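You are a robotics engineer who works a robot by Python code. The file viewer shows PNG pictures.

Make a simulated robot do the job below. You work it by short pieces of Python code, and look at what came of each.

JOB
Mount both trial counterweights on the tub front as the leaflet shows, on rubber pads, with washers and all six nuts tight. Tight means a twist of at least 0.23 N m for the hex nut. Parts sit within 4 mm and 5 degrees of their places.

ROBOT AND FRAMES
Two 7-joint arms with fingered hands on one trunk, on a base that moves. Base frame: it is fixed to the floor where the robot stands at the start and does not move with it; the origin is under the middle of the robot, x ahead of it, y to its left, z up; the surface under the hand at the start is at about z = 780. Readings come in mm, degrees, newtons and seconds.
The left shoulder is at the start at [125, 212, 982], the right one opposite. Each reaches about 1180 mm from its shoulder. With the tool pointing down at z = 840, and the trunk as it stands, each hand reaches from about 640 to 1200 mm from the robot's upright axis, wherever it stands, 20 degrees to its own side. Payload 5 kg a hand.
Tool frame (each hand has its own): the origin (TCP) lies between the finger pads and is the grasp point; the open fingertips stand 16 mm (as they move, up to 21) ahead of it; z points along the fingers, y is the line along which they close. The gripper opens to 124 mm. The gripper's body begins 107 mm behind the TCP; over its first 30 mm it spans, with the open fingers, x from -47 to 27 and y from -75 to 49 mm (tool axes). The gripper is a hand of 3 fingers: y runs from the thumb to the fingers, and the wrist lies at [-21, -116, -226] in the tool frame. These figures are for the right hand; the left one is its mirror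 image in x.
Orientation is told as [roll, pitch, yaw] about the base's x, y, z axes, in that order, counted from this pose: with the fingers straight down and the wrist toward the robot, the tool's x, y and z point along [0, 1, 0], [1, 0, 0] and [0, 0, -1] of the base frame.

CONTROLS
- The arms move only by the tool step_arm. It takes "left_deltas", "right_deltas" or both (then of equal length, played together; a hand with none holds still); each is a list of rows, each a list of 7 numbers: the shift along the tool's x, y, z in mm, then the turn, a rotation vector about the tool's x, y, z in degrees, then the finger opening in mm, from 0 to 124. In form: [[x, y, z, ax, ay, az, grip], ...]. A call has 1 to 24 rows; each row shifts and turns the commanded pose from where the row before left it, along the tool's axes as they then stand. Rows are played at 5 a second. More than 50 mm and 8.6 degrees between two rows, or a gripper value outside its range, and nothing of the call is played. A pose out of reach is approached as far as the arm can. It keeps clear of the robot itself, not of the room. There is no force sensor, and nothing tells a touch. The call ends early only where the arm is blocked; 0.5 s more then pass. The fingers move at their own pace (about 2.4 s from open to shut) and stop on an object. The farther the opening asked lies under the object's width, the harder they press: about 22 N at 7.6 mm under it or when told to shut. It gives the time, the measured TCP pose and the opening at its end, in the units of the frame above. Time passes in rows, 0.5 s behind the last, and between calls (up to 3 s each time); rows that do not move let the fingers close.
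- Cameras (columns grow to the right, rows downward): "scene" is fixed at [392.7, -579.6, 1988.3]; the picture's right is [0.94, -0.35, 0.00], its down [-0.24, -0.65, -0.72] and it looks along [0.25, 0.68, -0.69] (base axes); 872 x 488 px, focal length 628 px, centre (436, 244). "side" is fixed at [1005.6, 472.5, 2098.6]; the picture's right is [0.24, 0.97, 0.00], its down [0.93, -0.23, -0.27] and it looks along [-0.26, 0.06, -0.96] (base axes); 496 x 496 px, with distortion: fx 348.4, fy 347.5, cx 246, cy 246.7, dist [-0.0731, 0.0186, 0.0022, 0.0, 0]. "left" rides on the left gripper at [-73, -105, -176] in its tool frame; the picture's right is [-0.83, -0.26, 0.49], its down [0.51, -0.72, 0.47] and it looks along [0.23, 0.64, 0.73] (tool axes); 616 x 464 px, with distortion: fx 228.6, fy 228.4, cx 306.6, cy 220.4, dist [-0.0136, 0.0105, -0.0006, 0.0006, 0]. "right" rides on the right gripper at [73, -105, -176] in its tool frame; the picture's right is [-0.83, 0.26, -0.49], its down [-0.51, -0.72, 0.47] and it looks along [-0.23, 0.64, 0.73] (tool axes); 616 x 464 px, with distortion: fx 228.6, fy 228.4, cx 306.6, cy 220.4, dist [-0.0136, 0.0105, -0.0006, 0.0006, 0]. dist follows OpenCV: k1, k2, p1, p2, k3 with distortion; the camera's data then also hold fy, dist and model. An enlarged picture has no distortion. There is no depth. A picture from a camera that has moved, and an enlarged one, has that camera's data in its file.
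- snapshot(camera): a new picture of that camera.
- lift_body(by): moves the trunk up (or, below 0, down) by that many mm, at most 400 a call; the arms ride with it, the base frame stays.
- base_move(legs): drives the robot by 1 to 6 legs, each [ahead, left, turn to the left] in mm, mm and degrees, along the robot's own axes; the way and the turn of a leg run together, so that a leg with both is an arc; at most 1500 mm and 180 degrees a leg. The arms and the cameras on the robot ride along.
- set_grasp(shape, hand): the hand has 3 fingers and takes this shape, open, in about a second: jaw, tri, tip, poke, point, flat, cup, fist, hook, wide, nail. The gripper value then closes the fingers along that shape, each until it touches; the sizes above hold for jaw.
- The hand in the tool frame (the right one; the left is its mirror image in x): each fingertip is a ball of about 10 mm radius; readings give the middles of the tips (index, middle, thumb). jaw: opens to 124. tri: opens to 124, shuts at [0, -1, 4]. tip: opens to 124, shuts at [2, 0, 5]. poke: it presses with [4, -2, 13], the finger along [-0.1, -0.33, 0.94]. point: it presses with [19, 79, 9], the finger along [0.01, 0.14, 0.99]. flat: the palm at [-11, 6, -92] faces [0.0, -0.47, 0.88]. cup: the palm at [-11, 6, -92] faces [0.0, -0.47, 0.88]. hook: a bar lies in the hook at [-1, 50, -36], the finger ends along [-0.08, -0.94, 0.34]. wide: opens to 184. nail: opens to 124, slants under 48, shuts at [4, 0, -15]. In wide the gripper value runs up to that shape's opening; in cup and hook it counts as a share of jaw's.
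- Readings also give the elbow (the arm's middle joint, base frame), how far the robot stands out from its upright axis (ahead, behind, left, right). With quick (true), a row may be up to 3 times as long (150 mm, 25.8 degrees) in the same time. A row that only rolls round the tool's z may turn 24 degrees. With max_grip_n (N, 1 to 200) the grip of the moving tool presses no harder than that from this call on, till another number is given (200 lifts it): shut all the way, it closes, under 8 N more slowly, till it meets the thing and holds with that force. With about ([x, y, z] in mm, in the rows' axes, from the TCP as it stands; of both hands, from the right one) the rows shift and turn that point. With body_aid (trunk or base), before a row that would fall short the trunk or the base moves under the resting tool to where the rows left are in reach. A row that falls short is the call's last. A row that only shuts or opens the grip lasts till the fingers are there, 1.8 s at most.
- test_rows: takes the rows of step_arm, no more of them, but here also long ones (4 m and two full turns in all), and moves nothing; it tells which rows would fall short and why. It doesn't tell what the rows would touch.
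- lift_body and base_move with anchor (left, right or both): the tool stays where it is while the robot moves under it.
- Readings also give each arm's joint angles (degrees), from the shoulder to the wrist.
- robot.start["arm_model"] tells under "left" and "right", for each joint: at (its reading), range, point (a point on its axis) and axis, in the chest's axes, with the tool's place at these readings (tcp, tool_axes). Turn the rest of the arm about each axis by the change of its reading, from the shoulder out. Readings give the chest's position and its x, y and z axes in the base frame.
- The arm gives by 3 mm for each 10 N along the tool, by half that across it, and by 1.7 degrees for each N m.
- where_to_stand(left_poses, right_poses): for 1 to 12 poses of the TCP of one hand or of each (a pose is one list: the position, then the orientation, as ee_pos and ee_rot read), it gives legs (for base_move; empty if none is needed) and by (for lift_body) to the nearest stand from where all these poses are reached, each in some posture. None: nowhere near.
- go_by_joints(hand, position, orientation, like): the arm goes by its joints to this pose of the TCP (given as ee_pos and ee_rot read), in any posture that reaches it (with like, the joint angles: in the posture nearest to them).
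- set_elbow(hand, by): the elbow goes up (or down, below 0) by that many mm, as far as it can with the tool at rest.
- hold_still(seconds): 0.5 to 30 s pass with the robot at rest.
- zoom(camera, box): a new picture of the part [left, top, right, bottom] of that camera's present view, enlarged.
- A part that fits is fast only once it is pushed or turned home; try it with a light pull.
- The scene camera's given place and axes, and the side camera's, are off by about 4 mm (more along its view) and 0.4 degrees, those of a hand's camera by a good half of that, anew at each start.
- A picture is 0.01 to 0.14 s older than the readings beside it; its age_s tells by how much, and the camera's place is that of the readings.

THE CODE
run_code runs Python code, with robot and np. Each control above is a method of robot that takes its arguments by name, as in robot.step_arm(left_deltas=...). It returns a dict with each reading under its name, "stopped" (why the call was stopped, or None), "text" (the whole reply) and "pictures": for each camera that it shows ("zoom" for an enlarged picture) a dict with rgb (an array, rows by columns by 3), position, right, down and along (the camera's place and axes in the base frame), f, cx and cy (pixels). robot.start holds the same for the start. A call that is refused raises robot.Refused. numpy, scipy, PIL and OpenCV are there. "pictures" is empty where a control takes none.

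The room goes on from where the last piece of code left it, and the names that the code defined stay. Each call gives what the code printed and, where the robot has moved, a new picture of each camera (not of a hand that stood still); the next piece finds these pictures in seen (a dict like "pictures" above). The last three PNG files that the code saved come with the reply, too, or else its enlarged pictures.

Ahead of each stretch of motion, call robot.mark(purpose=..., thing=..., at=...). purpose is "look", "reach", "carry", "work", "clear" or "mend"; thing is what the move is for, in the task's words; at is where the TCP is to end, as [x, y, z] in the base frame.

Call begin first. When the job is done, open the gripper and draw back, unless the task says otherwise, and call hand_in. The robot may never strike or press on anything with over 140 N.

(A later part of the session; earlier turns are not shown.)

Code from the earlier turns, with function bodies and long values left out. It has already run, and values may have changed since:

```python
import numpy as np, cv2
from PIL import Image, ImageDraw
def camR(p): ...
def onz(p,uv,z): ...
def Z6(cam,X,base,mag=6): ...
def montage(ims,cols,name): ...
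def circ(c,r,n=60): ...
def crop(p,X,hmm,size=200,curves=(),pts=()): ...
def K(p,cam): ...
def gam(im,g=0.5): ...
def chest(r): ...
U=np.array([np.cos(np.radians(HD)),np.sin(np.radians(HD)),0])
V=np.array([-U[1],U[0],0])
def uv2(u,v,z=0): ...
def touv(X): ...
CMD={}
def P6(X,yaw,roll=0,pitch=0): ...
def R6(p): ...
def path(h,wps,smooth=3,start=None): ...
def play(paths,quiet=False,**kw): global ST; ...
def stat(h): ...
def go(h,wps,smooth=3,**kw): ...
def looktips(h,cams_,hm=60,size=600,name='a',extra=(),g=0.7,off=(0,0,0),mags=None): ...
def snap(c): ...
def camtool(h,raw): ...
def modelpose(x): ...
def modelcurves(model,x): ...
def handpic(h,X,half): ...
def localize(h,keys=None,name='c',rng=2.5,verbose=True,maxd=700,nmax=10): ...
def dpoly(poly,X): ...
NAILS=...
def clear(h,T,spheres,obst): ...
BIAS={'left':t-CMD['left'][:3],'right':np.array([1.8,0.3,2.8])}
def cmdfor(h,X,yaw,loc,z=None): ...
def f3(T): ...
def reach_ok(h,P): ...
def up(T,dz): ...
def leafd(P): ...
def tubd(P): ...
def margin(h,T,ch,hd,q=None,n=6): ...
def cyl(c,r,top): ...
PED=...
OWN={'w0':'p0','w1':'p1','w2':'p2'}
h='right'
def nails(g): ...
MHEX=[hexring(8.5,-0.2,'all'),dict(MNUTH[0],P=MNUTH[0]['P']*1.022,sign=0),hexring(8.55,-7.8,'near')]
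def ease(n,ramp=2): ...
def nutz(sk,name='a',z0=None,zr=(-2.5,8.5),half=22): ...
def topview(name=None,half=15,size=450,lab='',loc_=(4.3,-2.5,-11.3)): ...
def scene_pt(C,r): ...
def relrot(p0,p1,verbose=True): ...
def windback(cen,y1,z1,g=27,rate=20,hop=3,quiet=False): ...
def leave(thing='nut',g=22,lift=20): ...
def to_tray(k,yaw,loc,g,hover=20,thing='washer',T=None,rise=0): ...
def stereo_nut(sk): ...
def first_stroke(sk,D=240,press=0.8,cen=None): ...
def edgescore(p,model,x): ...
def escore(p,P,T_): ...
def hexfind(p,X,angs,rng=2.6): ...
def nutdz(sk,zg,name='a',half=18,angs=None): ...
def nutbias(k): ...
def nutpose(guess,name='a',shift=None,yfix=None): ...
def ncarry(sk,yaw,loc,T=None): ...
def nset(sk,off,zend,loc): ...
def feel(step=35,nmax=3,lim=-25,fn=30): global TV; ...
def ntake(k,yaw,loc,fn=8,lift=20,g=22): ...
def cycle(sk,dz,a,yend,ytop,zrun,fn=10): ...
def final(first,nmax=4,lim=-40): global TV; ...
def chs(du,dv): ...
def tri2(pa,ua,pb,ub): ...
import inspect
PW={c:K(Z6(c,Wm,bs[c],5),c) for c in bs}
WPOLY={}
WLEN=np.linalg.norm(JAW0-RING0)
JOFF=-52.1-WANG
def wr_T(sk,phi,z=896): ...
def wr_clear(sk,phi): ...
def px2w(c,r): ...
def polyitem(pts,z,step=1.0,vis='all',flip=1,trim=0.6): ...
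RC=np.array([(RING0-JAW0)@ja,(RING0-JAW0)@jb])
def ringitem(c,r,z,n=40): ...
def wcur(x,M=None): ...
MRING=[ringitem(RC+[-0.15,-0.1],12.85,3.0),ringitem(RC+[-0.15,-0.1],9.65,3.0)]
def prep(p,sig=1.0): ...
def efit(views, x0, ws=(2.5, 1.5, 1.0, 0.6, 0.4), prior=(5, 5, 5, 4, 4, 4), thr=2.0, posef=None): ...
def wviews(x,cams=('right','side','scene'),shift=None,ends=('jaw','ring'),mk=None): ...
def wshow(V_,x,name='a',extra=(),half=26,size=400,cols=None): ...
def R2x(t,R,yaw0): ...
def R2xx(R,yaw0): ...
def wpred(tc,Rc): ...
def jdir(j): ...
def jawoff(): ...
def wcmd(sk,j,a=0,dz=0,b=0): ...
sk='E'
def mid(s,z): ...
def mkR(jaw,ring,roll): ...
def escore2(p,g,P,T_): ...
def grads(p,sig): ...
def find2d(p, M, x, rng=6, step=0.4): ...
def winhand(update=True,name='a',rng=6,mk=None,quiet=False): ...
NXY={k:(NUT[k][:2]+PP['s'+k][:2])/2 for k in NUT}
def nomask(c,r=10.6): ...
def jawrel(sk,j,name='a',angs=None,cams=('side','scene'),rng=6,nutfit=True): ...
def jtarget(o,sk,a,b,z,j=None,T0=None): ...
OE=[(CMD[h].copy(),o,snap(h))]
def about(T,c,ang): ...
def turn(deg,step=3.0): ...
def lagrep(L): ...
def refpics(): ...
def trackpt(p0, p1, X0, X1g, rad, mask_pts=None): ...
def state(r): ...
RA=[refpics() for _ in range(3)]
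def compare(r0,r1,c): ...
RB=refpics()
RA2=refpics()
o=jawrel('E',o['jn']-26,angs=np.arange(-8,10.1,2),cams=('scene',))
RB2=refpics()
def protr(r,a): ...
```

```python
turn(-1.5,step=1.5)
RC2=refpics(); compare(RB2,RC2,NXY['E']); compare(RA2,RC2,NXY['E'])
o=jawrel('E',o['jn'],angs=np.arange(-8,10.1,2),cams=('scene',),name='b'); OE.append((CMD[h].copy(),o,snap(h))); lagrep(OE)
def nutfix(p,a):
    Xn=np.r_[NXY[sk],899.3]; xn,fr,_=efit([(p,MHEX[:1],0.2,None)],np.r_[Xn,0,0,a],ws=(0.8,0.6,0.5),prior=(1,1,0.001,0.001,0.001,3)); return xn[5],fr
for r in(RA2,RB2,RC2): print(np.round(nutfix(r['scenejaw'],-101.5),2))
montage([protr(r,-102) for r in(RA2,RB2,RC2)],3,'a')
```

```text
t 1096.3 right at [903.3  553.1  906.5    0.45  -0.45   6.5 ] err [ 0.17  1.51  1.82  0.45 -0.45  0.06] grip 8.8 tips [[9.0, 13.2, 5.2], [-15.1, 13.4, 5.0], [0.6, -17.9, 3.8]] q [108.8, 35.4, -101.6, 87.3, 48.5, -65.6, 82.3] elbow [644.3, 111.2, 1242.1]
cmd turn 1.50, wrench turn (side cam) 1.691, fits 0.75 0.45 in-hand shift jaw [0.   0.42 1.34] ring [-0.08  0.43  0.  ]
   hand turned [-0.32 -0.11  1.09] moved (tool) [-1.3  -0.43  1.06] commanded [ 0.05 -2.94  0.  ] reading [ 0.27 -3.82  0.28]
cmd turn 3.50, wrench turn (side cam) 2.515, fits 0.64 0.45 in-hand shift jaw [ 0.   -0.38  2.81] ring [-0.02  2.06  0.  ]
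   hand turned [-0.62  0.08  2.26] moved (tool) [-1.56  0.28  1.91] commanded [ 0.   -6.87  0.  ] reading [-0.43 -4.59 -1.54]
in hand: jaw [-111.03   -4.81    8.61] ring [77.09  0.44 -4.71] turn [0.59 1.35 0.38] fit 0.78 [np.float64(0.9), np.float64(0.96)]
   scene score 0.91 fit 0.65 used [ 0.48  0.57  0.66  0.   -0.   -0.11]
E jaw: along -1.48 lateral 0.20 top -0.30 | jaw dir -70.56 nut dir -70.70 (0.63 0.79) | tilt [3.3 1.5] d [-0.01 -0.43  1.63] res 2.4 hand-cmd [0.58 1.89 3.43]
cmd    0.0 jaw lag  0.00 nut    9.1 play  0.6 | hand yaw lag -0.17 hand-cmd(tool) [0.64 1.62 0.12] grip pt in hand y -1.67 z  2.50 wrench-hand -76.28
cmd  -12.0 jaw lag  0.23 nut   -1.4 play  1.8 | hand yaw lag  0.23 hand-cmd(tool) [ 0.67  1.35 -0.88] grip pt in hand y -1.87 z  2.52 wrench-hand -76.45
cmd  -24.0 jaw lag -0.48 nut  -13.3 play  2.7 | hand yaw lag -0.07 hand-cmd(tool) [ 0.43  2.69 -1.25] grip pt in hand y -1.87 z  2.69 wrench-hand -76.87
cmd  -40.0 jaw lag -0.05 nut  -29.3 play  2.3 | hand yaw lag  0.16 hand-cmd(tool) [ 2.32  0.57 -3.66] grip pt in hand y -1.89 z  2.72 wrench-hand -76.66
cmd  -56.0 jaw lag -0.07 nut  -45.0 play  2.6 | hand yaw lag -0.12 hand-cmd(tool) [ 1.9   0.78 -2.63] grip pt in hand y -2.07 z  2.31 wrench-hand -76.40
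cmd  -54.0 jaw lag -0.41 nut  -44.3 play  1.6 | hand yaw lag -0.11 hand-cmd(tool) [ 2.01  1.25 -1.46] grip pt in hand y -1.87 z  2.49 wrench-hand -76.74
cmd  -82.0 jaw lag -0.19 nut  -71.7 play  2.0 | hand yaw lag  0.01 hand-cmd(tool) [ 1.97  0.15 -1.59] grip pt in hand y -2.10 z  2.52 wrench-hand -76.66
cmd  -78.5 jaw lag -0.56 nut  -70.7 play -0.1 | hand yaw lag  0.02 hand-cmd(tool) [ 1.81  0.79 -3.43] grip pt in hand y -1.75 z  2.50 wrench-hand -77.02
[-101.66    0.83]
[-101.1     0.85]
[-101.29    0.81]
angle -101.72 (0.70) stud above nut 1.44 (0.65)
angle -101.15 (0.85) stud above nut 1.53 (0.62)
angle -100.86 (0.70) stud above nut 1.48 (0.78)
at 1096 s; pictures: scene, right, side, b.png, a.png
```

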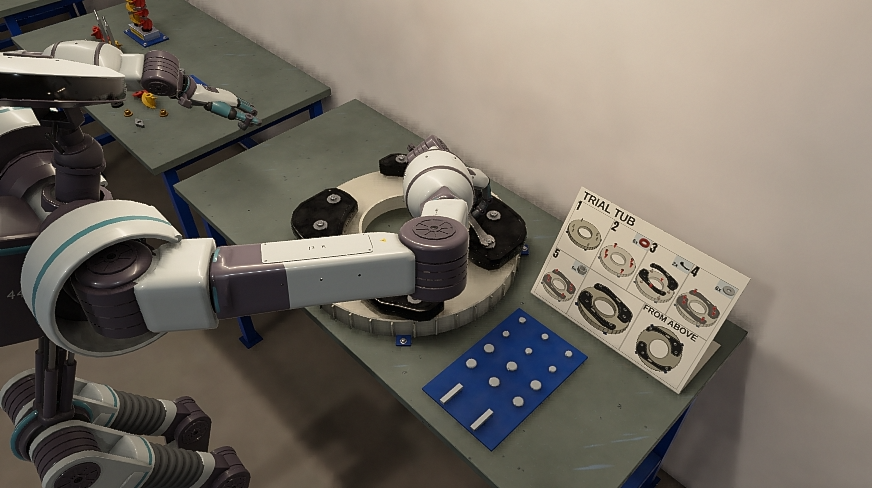

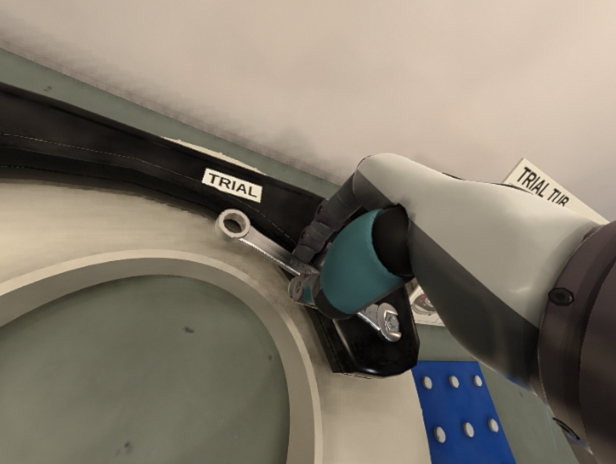

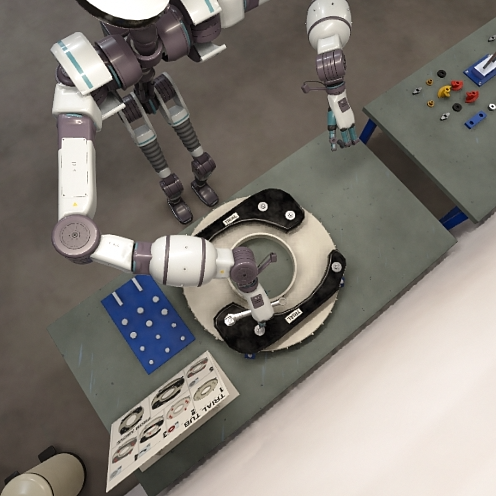

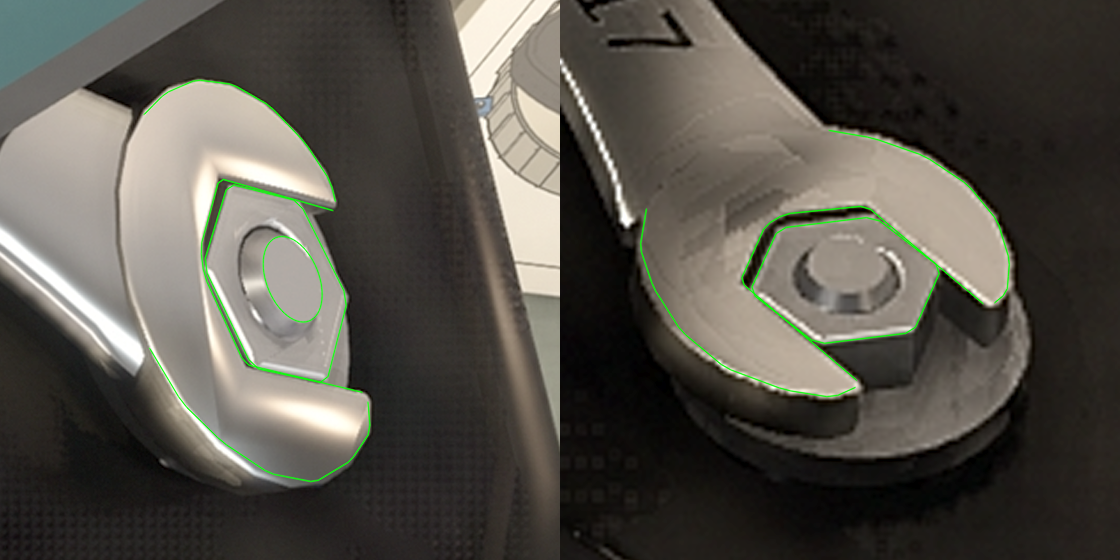

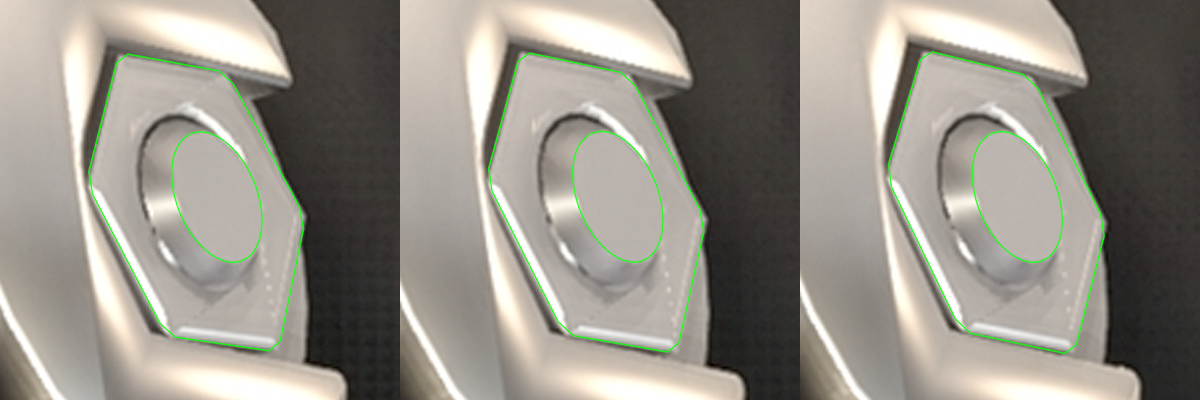

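```python
def swing_off(o,sk,back,a=-22.5,z=1.2):
    T1=jtarget(o,sk,-12,0,0.6); T2=jtarget(o,sk,a,0,z+0.6)
    piv=NXY[sk]+(CMD[h][:2]-o['tc'][:2]); n=int(np.ceil(back/8.0))
    P=path(h,[(T1,0,4),(T2,0,6)],smooth=1)
    S=np.array([np.r_[about(T2,piv,back*s),0] for s in np.linspace(0,1,n+1)[1:]])
    return np.vstack([P,S])
P=swing_off(o,'E',120); print(len(P)); reach_ok(h,P)
robot.mark(purpose='work',thing='nut',at=f3(P[-1]))
play({h:P})
J=o['jn']+120
o=jawrel('E',J)
```

```text
21
t 1100.7 right at [803.   359.9  906.3    0.44   0.08 126.6 ] err [-1.35 -0.38 -0.48  0.44  0.08  0.29] grip 8.9 tips [[9.0, 13.2, 5.2], [-15.9, 13.6, 5.0], [-0.9, -18.0, 3.7]] q [105.2, 54.2, -96.6, 82.9, 125.5, -69.8, -86.3] elbow [596.1, -38.4, 1236.0]
in hand: jaw [-111.82    1.28    8.44] ring [76.37 -3.24 -4.13] turn [ 0.84 -0.23 -3.03] fit 0.87 [np.float64(0.93), np.float64(1.0)]
   side score 0.94 fit 0.81 used [-0.36  0.25  0.    0.    0.    0.35]
   scene score 0.06 fit 0.00 - [ 0.15 -2.4  -2.15  0.    0.    0.  ]
E jaw: along -23.19 lateral 8.81 top -0.98 | jaw dir 52.48 nut dir 50.36 (0.81 0.96) | tilt [-3.4  0.8] d [-0.42  0.28 -0.39] res 1.0 hand-cmd [-3.2   1.05 -0.46]
at 1101 s; pictures: scene, right, side, a.png
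```

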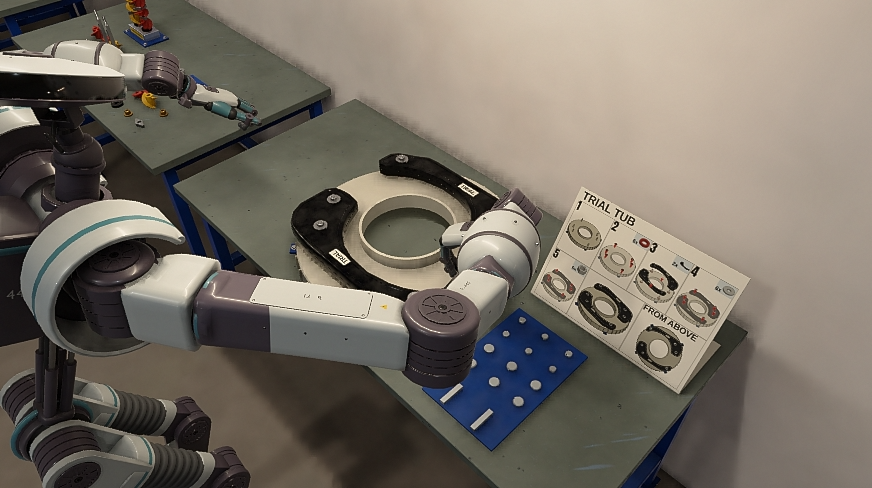

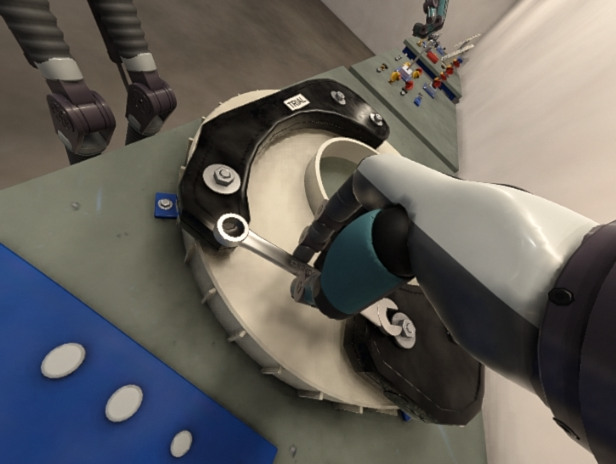

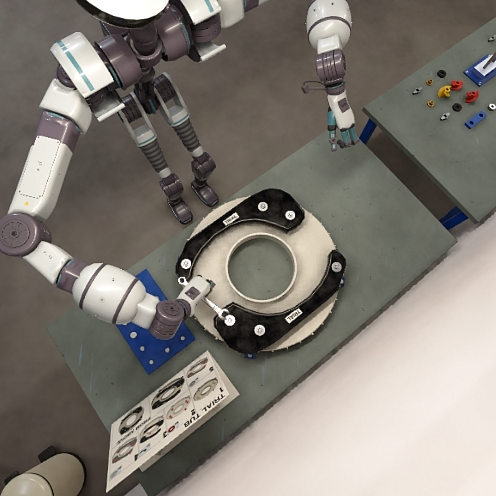

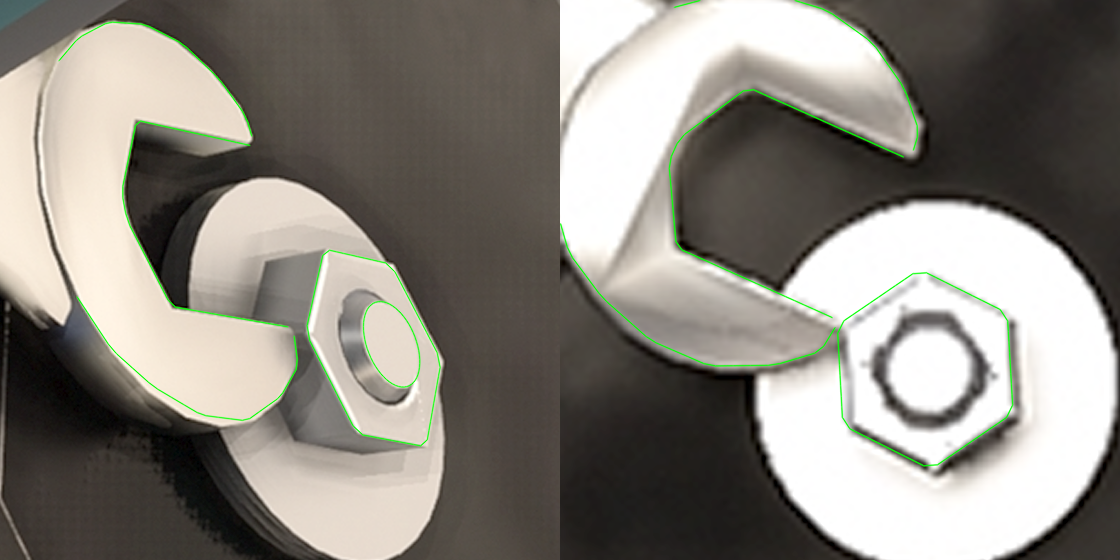

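```python
go(h,[(jtarget(o,'E',-24,4.5,0.5),0,3),(jtarget(o,'E',-22,0,0.5),0,3),(jtarget(o,'E',-20,0,0.4),0,2)],smooth=1)
o=jawrel('E',J)
```

```text
t 1102.0 right at [806.5  359.4  908.5   -0.28   0.05 124.5 ] err [-4.19 -0.93  0.34 -0.28  0.05  0.31] grip 9.3 tips [[9.0, 13.2, 5.2], [-15.1, 14.9, 5.0], [0.3, -17.6, 4.3]] q [105.3, 54.3, -96.4, 82.6, 124.9, -69.3, -84.3] elbow [594.5, -39.0, 1237.3]
in hand: jaw [-110.03    7.67    9.06] ring [77.45 -8.28 -4.87] turn [ 0.41  0.39 -3.51] fit 0.63 [np.float64(0.51), np.float64(0.99)]
   side score 0.95 fit 0.84 used [-1.18 -0.28  0.09  0.    0.    1.03]
   scene score 0.07 fit 0.00 - [-2.   -1.33 -2.15  0.    0.    0.  ]
E jaw: along -23.43 lateral 7.15 top -0.07 | jaw dir 53.99 nut dir 49.91 (0.83 0.99) | tilt [-4.5  0.7] d [-0.28 -0.59  1.04] res 4.0 hand-cmd [-5.74 -1.11  0.34]
at 1102 s; pictures: scene, right, side, a.png
```

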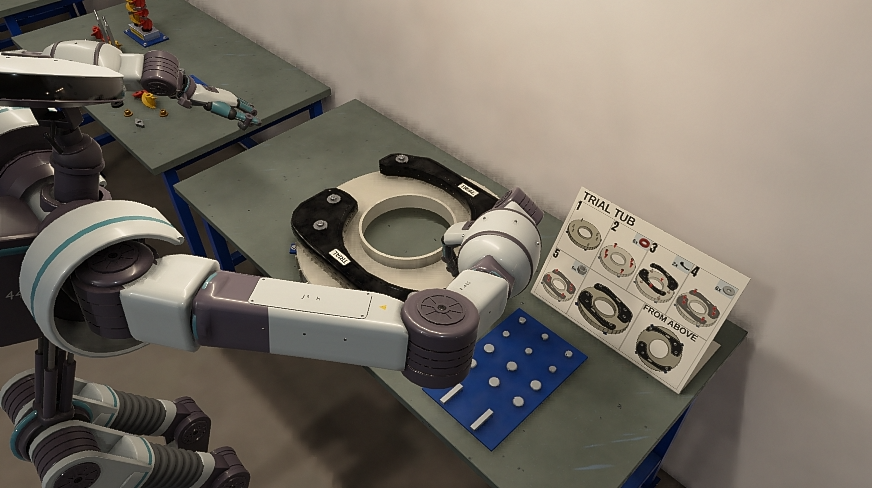

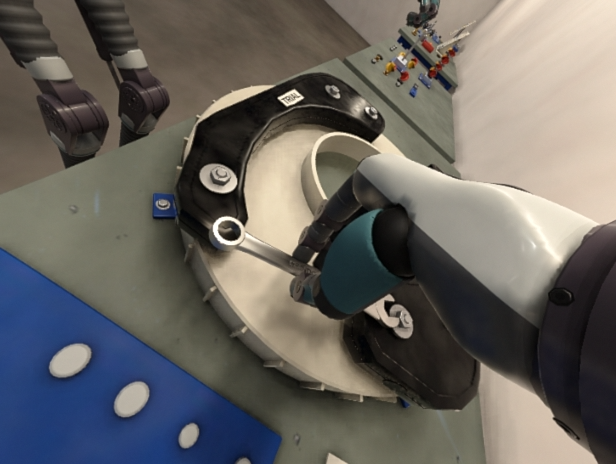

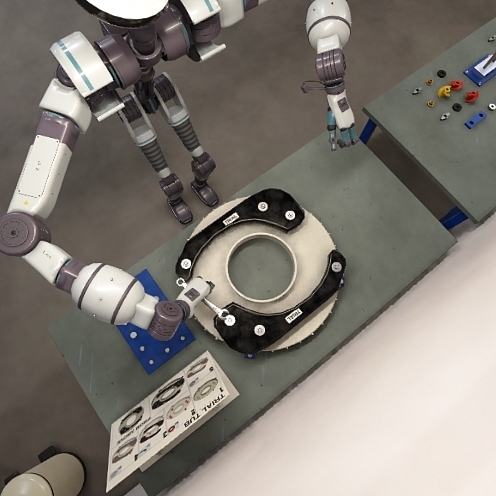

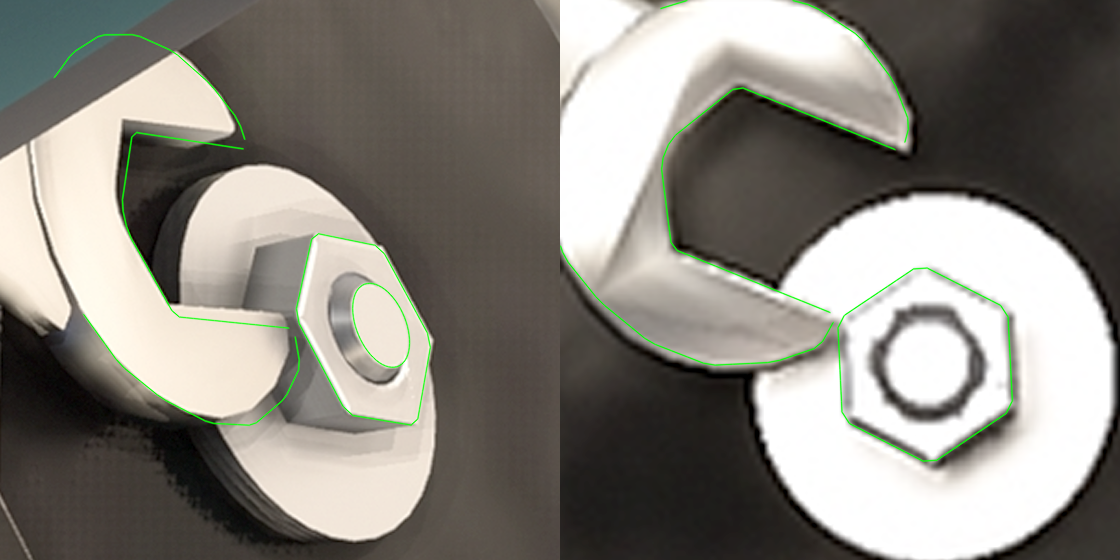

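```python
T=CMD[h][:6].copy(); T[:3]+=-9.5*jdir(50)+[0,0,1.0]
robot.mark(purpose='mend',thing='wrench',at=f3(T))
go(h,[(T,0,3.5)],smooth=1)
o=jawrel('E',J,rng=8)
```

```text
t 1103.2 right at [804.4  352.8  908.8    0.    -0.36 124.3 ] err [-0.18 -0.26 -0.36  0.   -0.36  0.11] grip 7.3 tips [[8.0, 4.8, 2.7], [-14.4, 6.6, 0.8], [0.1, -1.6, -2.3]] q [105.2, 55.3, -96.2, 83.8, 124.5, -69.0, -84.0] elbow [592.9, -42.4, 1235.8]
in hand: jaw [-104.42   -0.55   -8.74] ring [83.71  4.65  4.48] turn [-0.56 -8.25  6.43] fit 0.27 [np.float64(0.35), np.float64(0.48)]
   side score 0.23 fit 0.31 - [ 1.94  5.08 -0.33 -0.   -0.   -2.29]
   scene score 0.09 fit 0.00 - [0.94 1.86 2.16 0.   0.   0.  ]
E jaw: along -35.90 lateral -0.77 top 18.42 | jaw dir 47.14 nut dir 50.34 (0.86 0.96) | tilt [ 0.3 -5.7] d [-0.51  0.87 -0.44] res 1.1 hand-cmd [-1.62  1.58 -0.3 ]
at 1104 s; pictures: scene, right, side, a.png
```

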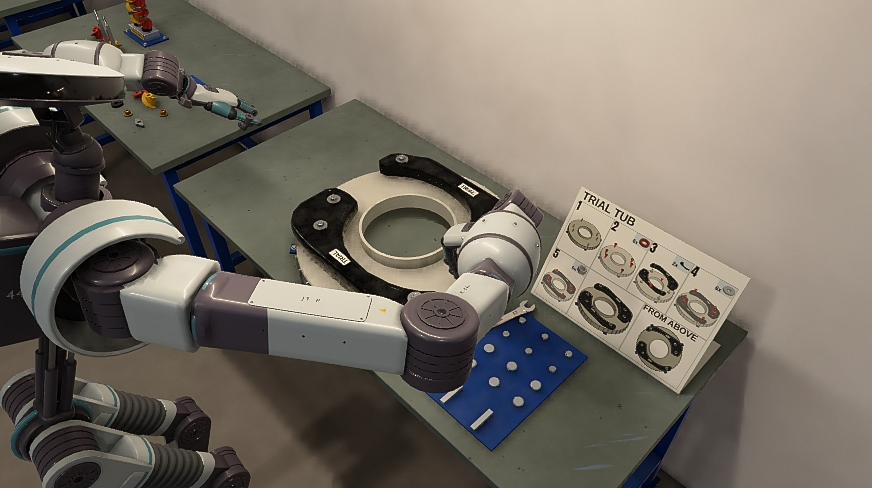

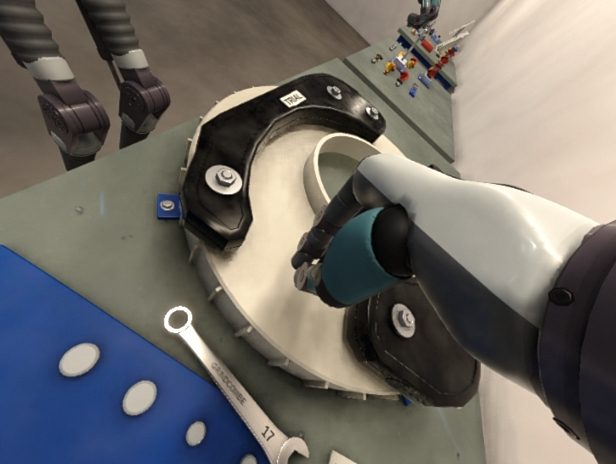

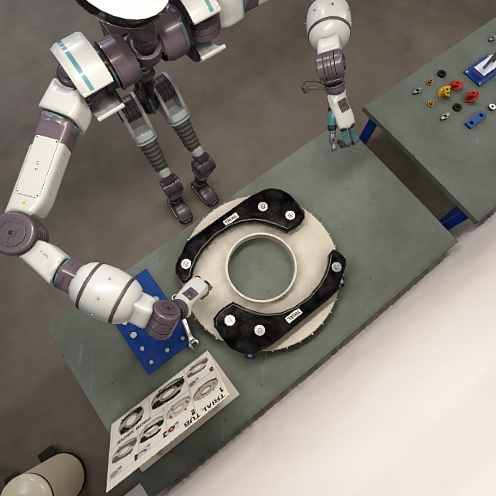

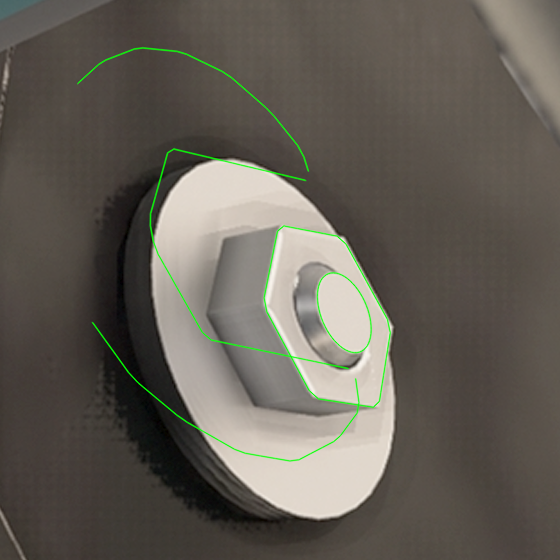

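```python
bs={c:K(snap(c),c) for c in('scene','side','right')}
b=bs['right']; Xring=np.array(onz(b,np.array([178,320.]),792)).reshape(-1); Xj=np.array(onz(b,np.array([293,455.]),788)).reshape(-1); print(Xring,Xj,np.linalg.norm(Xring-Xj))
ims=[]
for c in bs:
    for X in(Xring,Xj):
        z=Z6(c,X,bs[c],3 if c=='right' else 6)
        ims.append(gam(crop(K(z,c),X,55,520)[0],0.8))
montage(ims,2,'a')
Image.fromarray(cv2.resize(K(Z6('right',(Xring+Xj)/2,bs['right'],2),'right')['rgb'],None,fx=2,fy=2,interpolation=cv2.INTER_CUBIC)).save('b.png')
print(PED)
```

```text
[775.37 258.75 792.  ] [956.34 296.43 788.  ] 184.89662937591203
{'p0': ((766, 186), 12), 'p1': (array([817.11, 209.38]), 12), 'p2': (array([845.06, 145.14]), 12), 'p5': ((790.5, 123), 12), 'd0': ((818.3, 57.8), 12), 'd1': ((873, 82), 12), 'd2': ((872, 234), 8), 'd3': ((927, 257.5), 8), 'qn1': (array([900.03, 169.18]), 8), 'qn2': (array([927.99, 105.05]), 8), 'qn4': (array([955.04, 193.1 ]), 8), 'qn5': (array([982.9 , 128.96]), 8)}
at 1104 s; pictures: a.png, b.png
```

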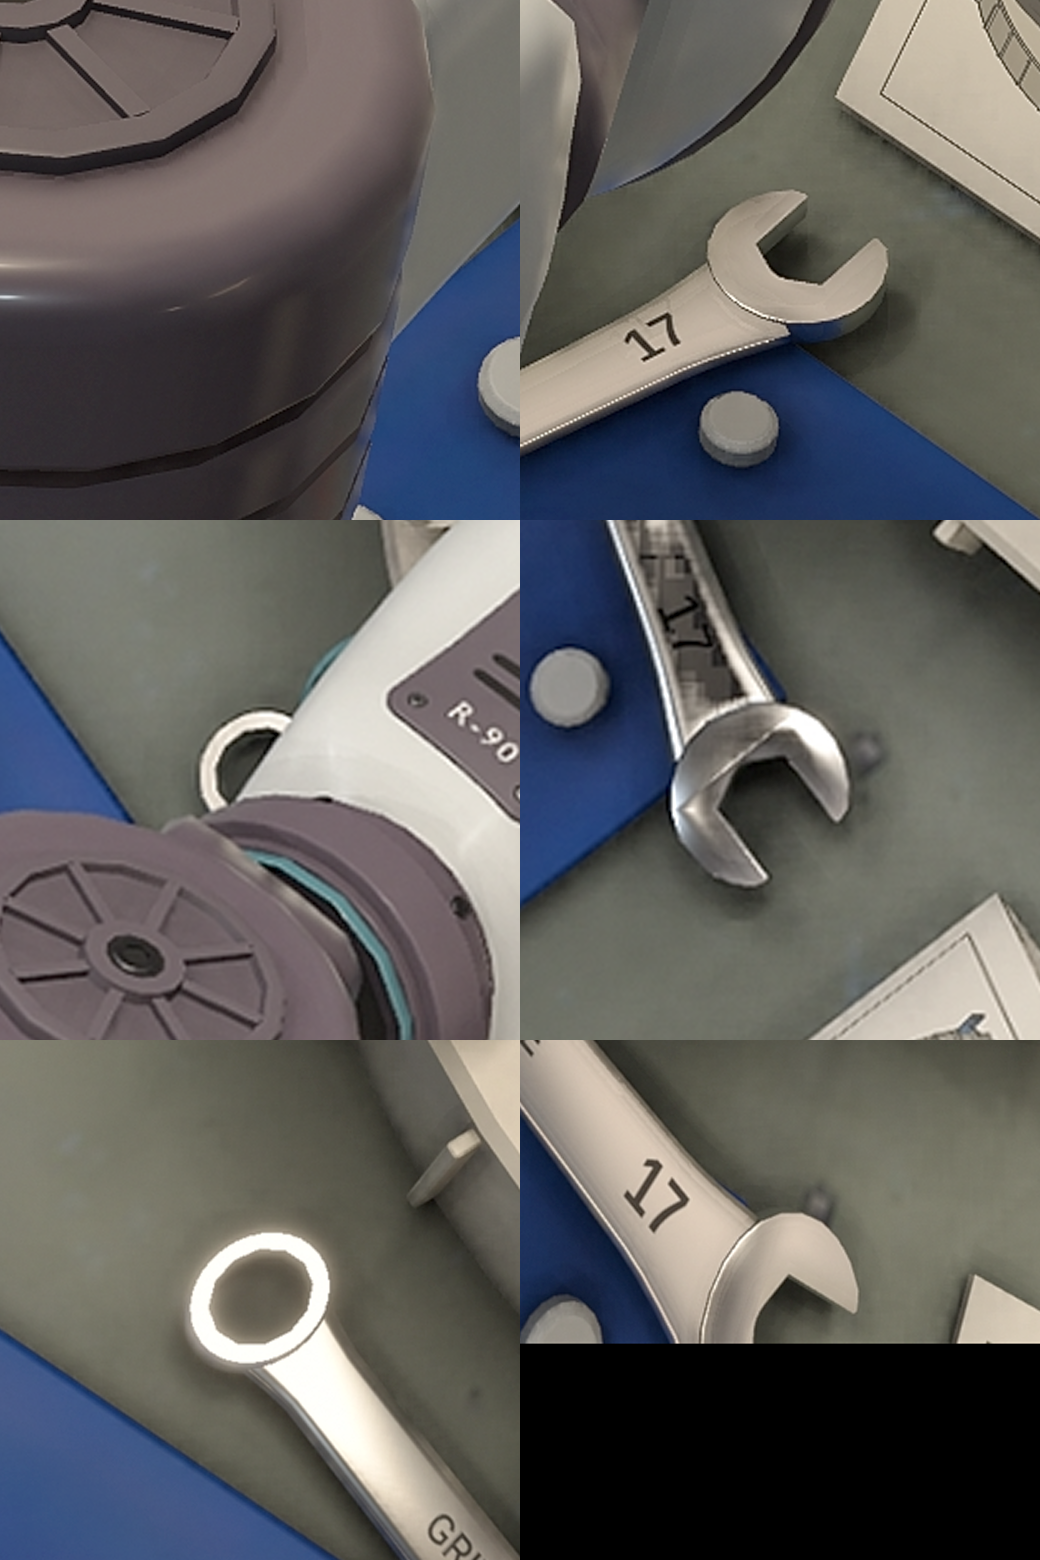

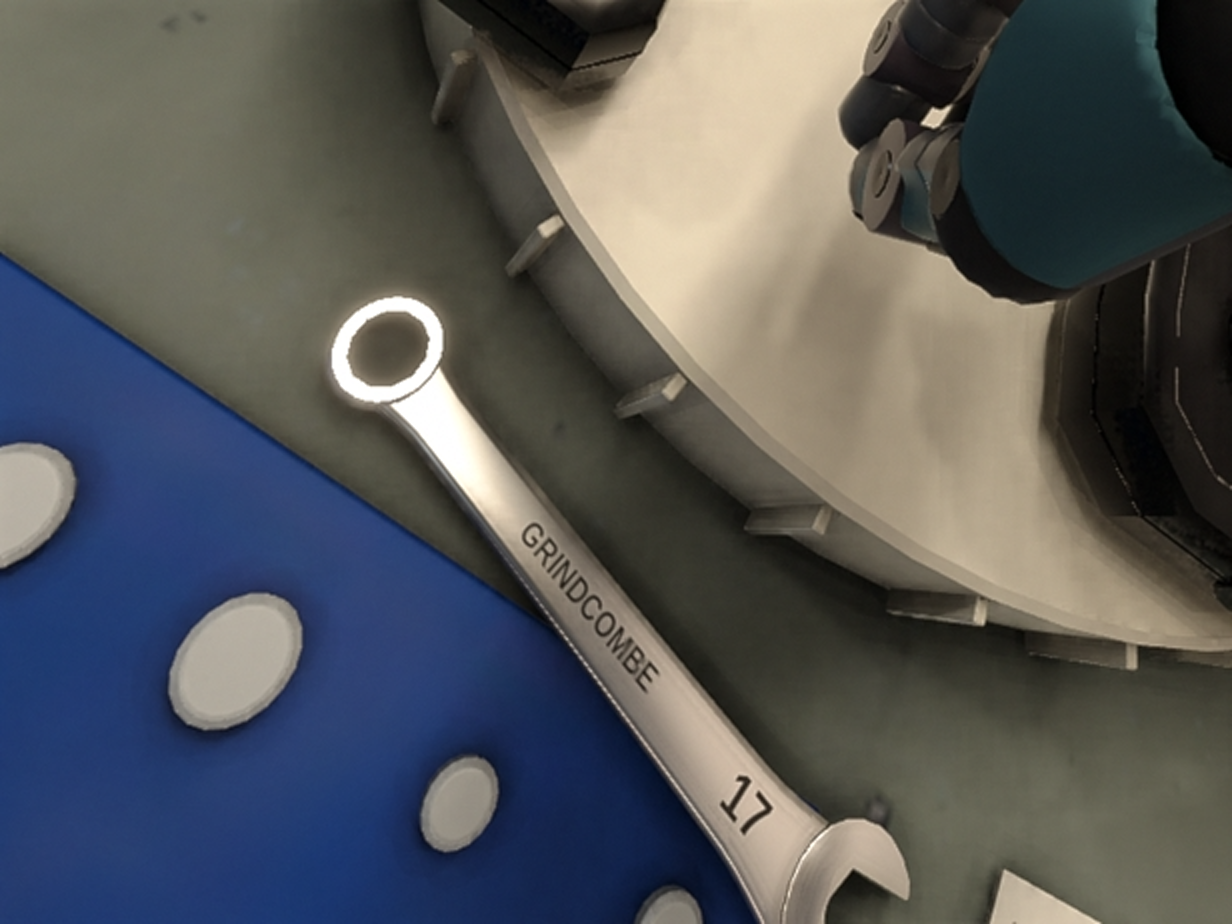

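```python
ax=np.degrees(np.arctan2(*(Xj-Xring)[1::-1])); x0=np.r_[Xring[:2]+WLEN*jdir(ax)[:2],792,0,0,ax+JOFF]
V_,raw=wviews(x0,cams=('side','scene','right')); print([(v[0]['cam'],len(v[1])) for v in V_])
t,R,d=localize(h,name=None)
for v in V_:
    if v[0]['cam']=='right': v[0]['position']=v[0]['position']+d
V_=[v for v in V_ if not(v[0]['cam']=='scene' and v[1] is MRING)]
x,fr,info=efit(V_,x0,ws=(5,4,3,2,1.2,0.8,0.5),prior=(8,8,4,3,3,4)); XD=x.copy(); print(x,fr,info,'ring top',x[:3]+modelpose(x)@np.r_[RC,3])
wshow(V_,x,cols=3)
print(OWN); print(NAILS)
```

```text
[('side', 3), ('side', 2), ('scene', 3), ('scene', 2), ('right', 3), ('right', 2)]
localize right shift [-1.05 -0.33  0.62] +- [0.1  0.15 0.15] {'sF': 1.1, 'uF': 1.3, 'sE': 0.6, 'uE': 0.8, 'uA': 1.0, 'sB': 1.0, 'uB': 1.4} tool [802.42 353.44 909.92] -cmd [-2.16  0.38  0.76]
[959.5  293.09 793.18  -1.8   -1.66  24.5 ] 0.7725 [(94, 96), (50, 80), (96, 96), (48, 48), (80, 80)] ring top [773.89 259.31 791.86]
{'w0': 'p0', 'w1': 'p1', 'w2': 'p2'}
[(3, -35, -15, 10), (0, -50, -19, 11), (0, -64, -24, 14), (-3, -62, -45, 14), (-5, -60, -65, 19), (-10, -45, -90, 26), (3, 34, -14, 10), (2, 52, -30, 13), (3, 68, -55, 14), (5, 58, -80, 14), (5, 50, -100, 16), (-14, 20, -40, 13), (-15, 48, -45, 14), (-18, 52, -75, 14), (-20, 50, -100, 16)]
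at 1104 s; pictures: a.png
```

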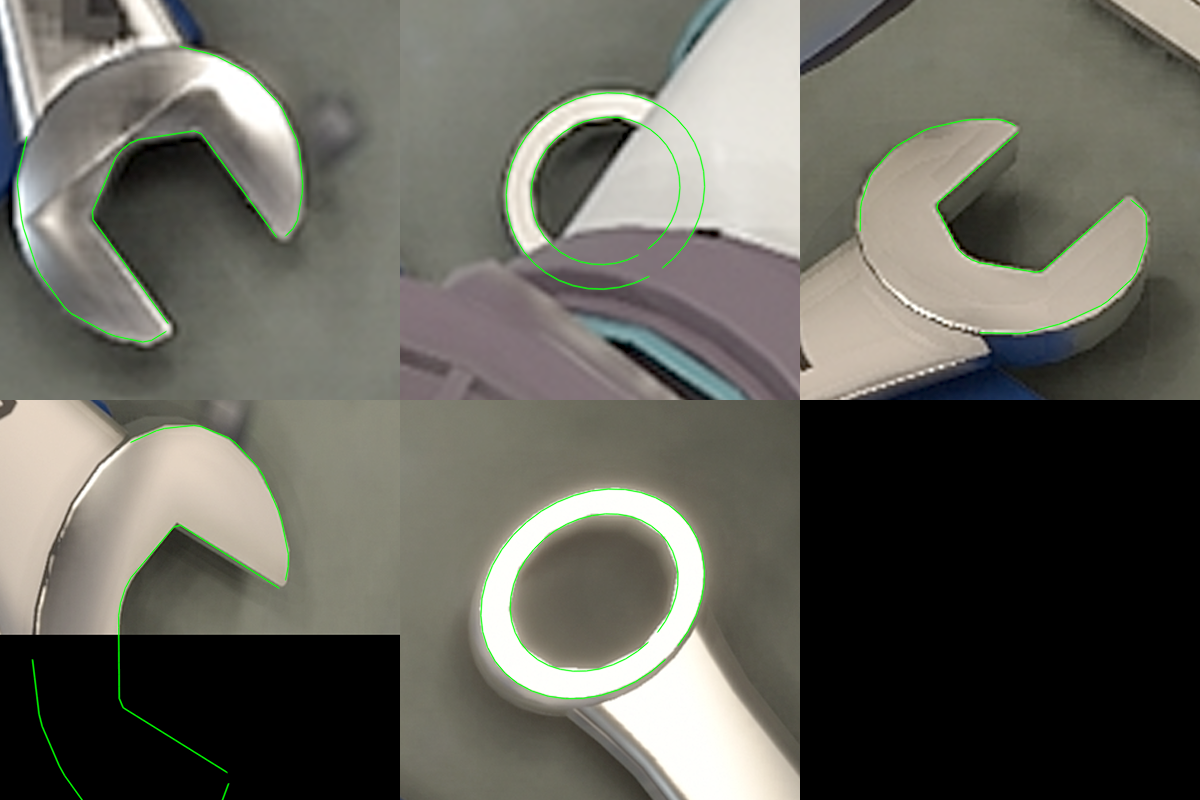

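```python
c1,_=tri2(PW['scene'],np.array((360,270))/1.7,PW['side'],np.array((695,269))/2); c2,_=tri2(PW['scene'],np.array((680,0))/1.7,PW['side'],np.array((992,690))/2)
print('tray corner',c1,touv(c1),touv(np.array(onz(PW['side'],np.array((992,690))/2,785.4)).reshape(-1)))
XR=XD[:3]+modelpose(XD)@np.r_[RC,3]; print(touv(XR),touv(XD))
robot.mark(purpose='mend',thing='wrench',at=f3(XR))
ST=robot.set_grasp(shape='poke',hand=h); stat(h); print(ST['text'][:100])
ST_=robot.snapshot(camera=h); print({k:v for k,v in ST_.items() if k not in('pictures','text')})
```

```text
tray corner [634.95 167.53 783.78] [ 648.38 -104.08] [ 857.9  -104.86]
[812.59 -76.46] [ 995.97 -120.77]
t 1105.6 right at [804.7  352.6  908.7   -0.05  -0.28 124.3 ] err [ 0.12 -0.46 -0.46 -0.05 -0.28  0.11] grip 0.1 tips [[3.5, 6.9, 5.7], [-12.8, -4.2, -50.1], [14.7, 0.8, -45.2]] q [105.2, 55.3, -96.1, 83.8, 124.6, -69.0, -84.1] elbow [592.9, -42.4, 1235.8]
t: 1105.6
left_ee_pos: [369.0, 960.4, 1012.3]
left_ee_rot: [0.0, 0.1, 22.5]
left_grip_width: 39.6
le
{'stopped': None, 'taken': ''}
at 1106 s; pictures: scene, side
```

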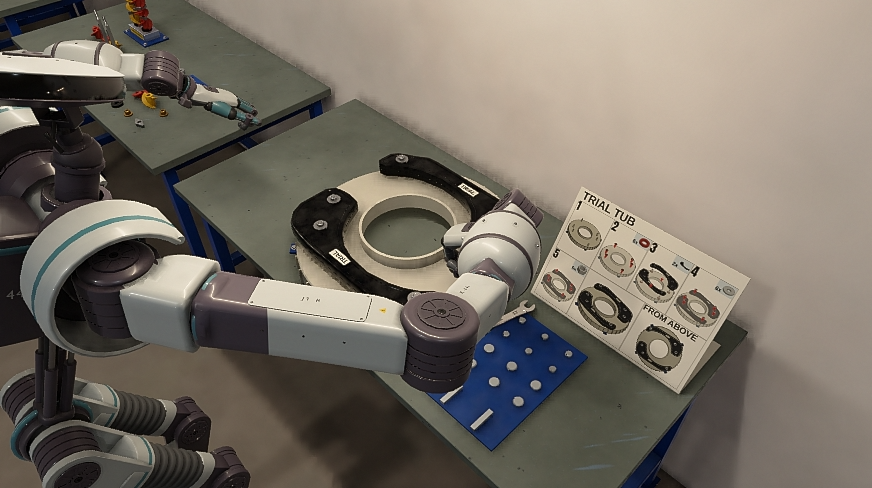

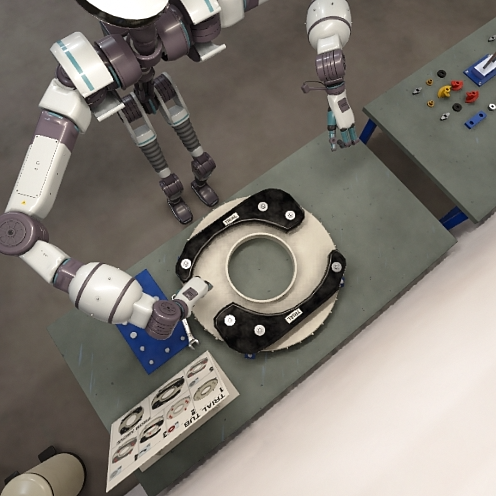

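```python
def obs2():
    o={'tub':lambda X:tubd(X[None])[0],'leaf':lambda X:leafd(X[None])[0]}
    for nm,P_ in WPOLY.items(): o[nm]=lambda X,P_=P_:np.hypot(max(dpoly(P_,X),0),max(X[2]-887.4,846-X[2],0))
    for k,(c,r) in PED.items(): o[k]=cyl(c,r,793.5)
    for i,c in enumerate(np.linspace([662.3,114.5],[717,138.3],8)): o['r1_%d'%i]=cyl(c,6,794.5)
    return o
O2=obs2()
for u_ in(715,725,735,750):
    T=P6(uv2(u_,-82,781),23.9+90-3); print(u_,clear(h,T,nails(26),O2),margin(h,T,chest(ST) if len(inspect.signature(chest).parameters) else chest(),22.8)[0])
POKE=[(3.5,7,5.7,10),(5,16,-18,13),(6,30,-50,14),(6,36,-80,15),(-13,-4,-50,11),(-15,30,-45,14),(15,0,-45,11),(10,-30,-50,14),(0,-50,-70,19),(-10,-45,-90,26),(-5,10,-110,38)]
for yw in(10,24,40):
    T=P6([0,0,0],yw); T[:3]=XR+[0,0,4]-R6(T)@[3.5,6.9,5.7]; print(yw,clear(h,T,POKE,O2))
ch=chest(ST) if len(inspect.signature(chest).parameters) else chest()
for yw in(24,50,80): print(yw,margin(h,P6(uv2(622,-78,800),yw),ch,22.8)[0])
```

```text
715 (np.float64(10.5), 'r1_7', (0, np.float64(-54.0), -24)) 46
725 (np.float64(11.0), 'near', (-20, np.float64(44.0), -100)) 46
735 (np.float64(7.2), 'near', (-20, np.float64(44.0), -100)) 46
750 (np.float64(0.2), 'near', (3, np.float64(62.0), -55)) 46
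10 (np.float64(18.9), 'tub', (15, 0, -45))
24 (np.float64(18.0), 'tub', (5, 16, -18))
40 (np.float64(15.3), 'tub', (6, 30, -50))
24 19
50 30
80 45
at 1106 s; pictures: none, as the robot has not moved
```

```python
CMD[h][6]=0; BIAS[h]=np.array([0.0,0.6,0.5])
PK=np.array([3.5,6.9,5.7])
G=cmdfor(h,XR+[0,0,10+8],40,PK); A=CMD[h][:6].copy()
V1=A+(G-A)*0.55; V1[2]=912; V2=G.copy(); V2[2]=890; V2[:2]+=[2,-4]; V2[5]=48
robot.mark(purpose='mend',thing='wrench',at=f3(G))
P=path(h,[(V1,0,22),(V2,0,22),(up(G,12),0,20),(G,0,7)]); print(min(clear(h,q[:6],POKE,O2)[0] for q in P)); reach_ok(h,P); play({h:P})
t,R,d=localize(h,name=None); ft=np.array(ST[h+'_fingertips'])
p,raw=handpic(h,XR,30); tc,Rc=camtool(h,raw)
xs,fr,_=efit([(p,MRING,0.2,None)],XD,ws=(2,1,0.6),prior=(3,3,0.001,0.001,0.001,0.001)); print('ring seen off',(xs-XD)[:3],fr,'ball - ring',tc+Rc@ft[0]-(XR+(xs-XD)[:3]))
looktips(h,['right','side','scene'],hm=45,size=500,name='a',extra=wcur(XD),off=(0,0,-25))
```

```text
16.7
t 1109.5 right at [770.4  251.9  815.3    0.22   0.05  40.3 ] err [-0.45  0.31  0.24  0.22  0.05  0.3 ] grip 0.1 tips [[5.3, 1.9, 4.0], [-12.6, -3.8, -56.7], [9.1, -4.3, -50.4]] q [100.3, 74.9, -107.0, 111.4, 49.4, -32.1, 40.8] elbow [485.8, -175.6, 1239.8]
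localize right shift [0.78 0.07 1.14] +- [0.22 0.33 0.27] {'sF': 0.5, 'uD': 1.1} tool [770.49 253.15 815.27] -cmd [-0.36  1.56  0.2 ]
ring seen off [-2.05  0.33 -0.  ] 0.55 ball - ring [-4.1  -1.26 18.29]
at 1110 s; pictures: scene, right, side, a.png
```

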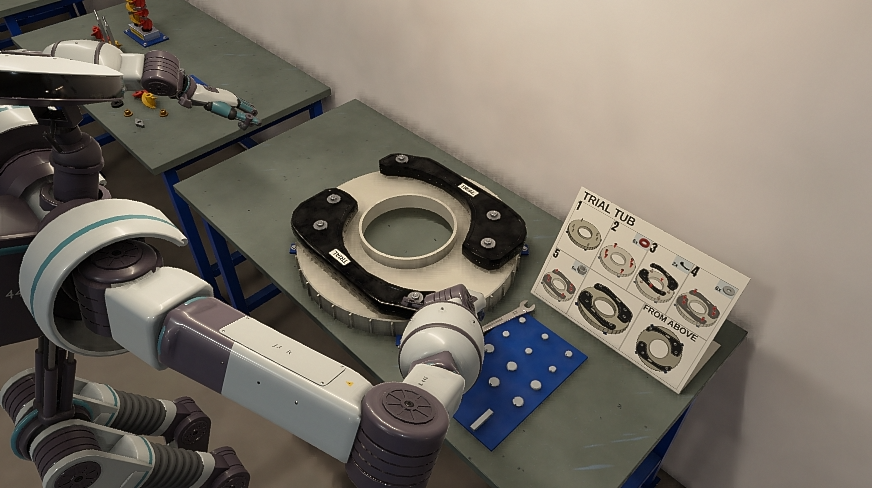

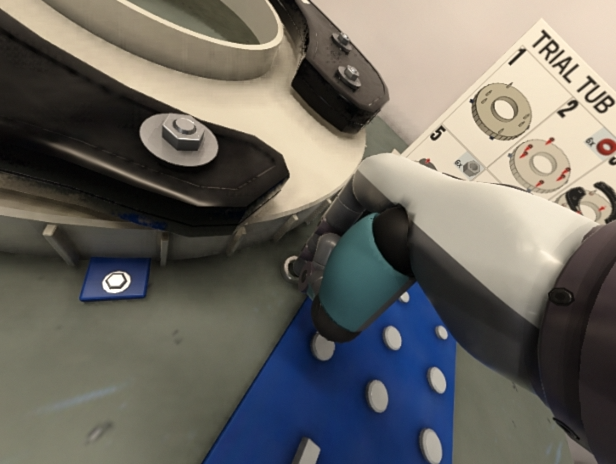

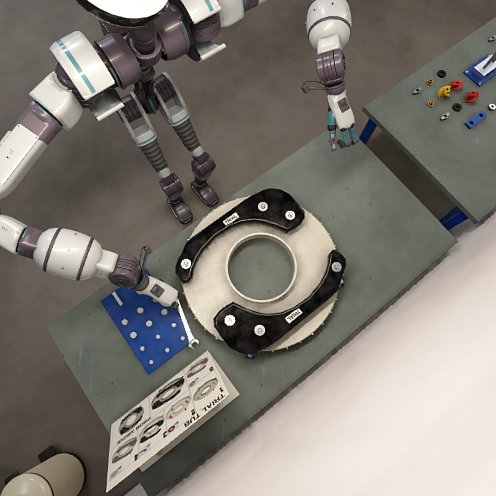

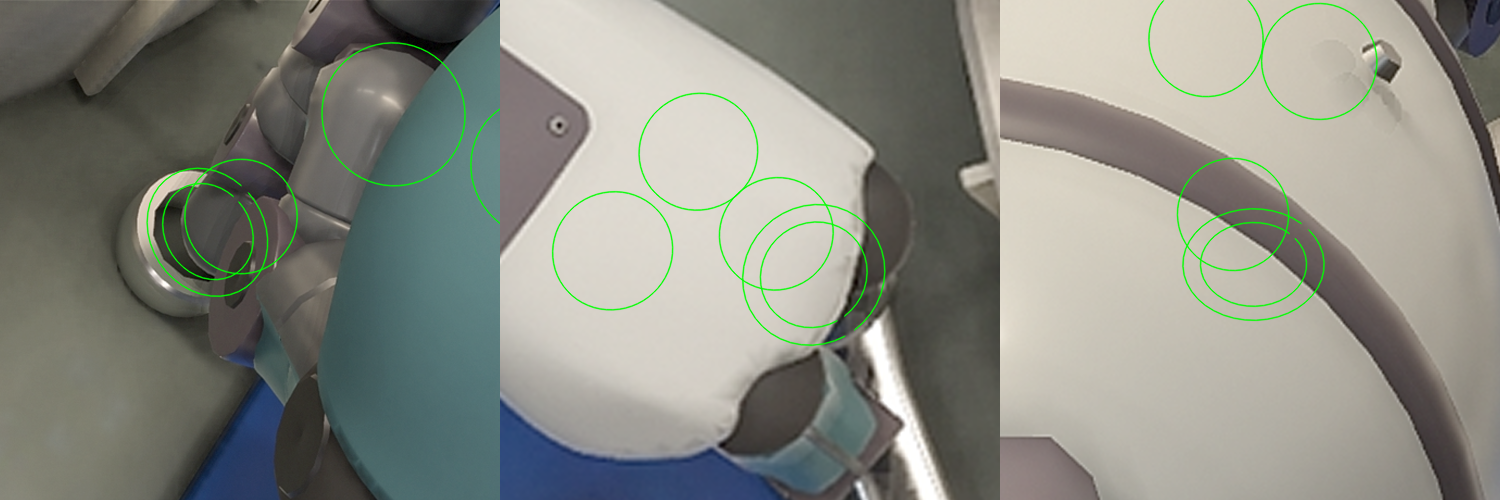

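```python
T=CMD[h][:6].copy(); T[:3]+=[4.3,1.2,-13.0]
go(h,[(up(T,6),0,5),(T,0,2.5)],smooth=1)
looktips(h,['right'],hm=35,size=600,name='b',extra=wcur(XD),off=(0,0,-25))
E0=CMD[h][:6].copy(); E1=E0.copy(); E1[:2]+=-30*U[:2]+1*V[:2]
go(h,[(E1,0,7)],smooth=1)
looktips(h,['right','side'],hm=60,size=600,name='a',extra=wcur(XD),off=(0,0,-25))
```

```text
t 1110.9 right at [775.3  252.6  801.9    0.28  -0.02  40.3 ] err [ 0.15 -0.19 -0.16  0.28 -0.02  0.3 ] grip 0.1 tips [[5.3, 1.9, 4.0], [-12.6, -3.8, -56.7], [9.1, -4.3, -50.4]] q [102.2, 73.9, -109.8, 110.2, 48.4, -30.8, 42.3] elbow [492.7, -169.2, 1237.4]
t 1112.4 right at [746.4  242.4  803.8    0.28  -0.02  40.3 ] err [-0.92  0.85  1.74  0.28 -0.02  0.3 ] grip 0.1 tips [[4.5, -0.2, 3.5], [-12.6, -3.8, -56.7], [9.1, -4.3, -50.4]] q [100.5, 76.8, -108.9, 114.2, 44.9, -31.5, 44.5] elbow [474.9, -184.9, 1237.9]
at 1112 s; pictures: scene, right, side, b.png, a.png
```

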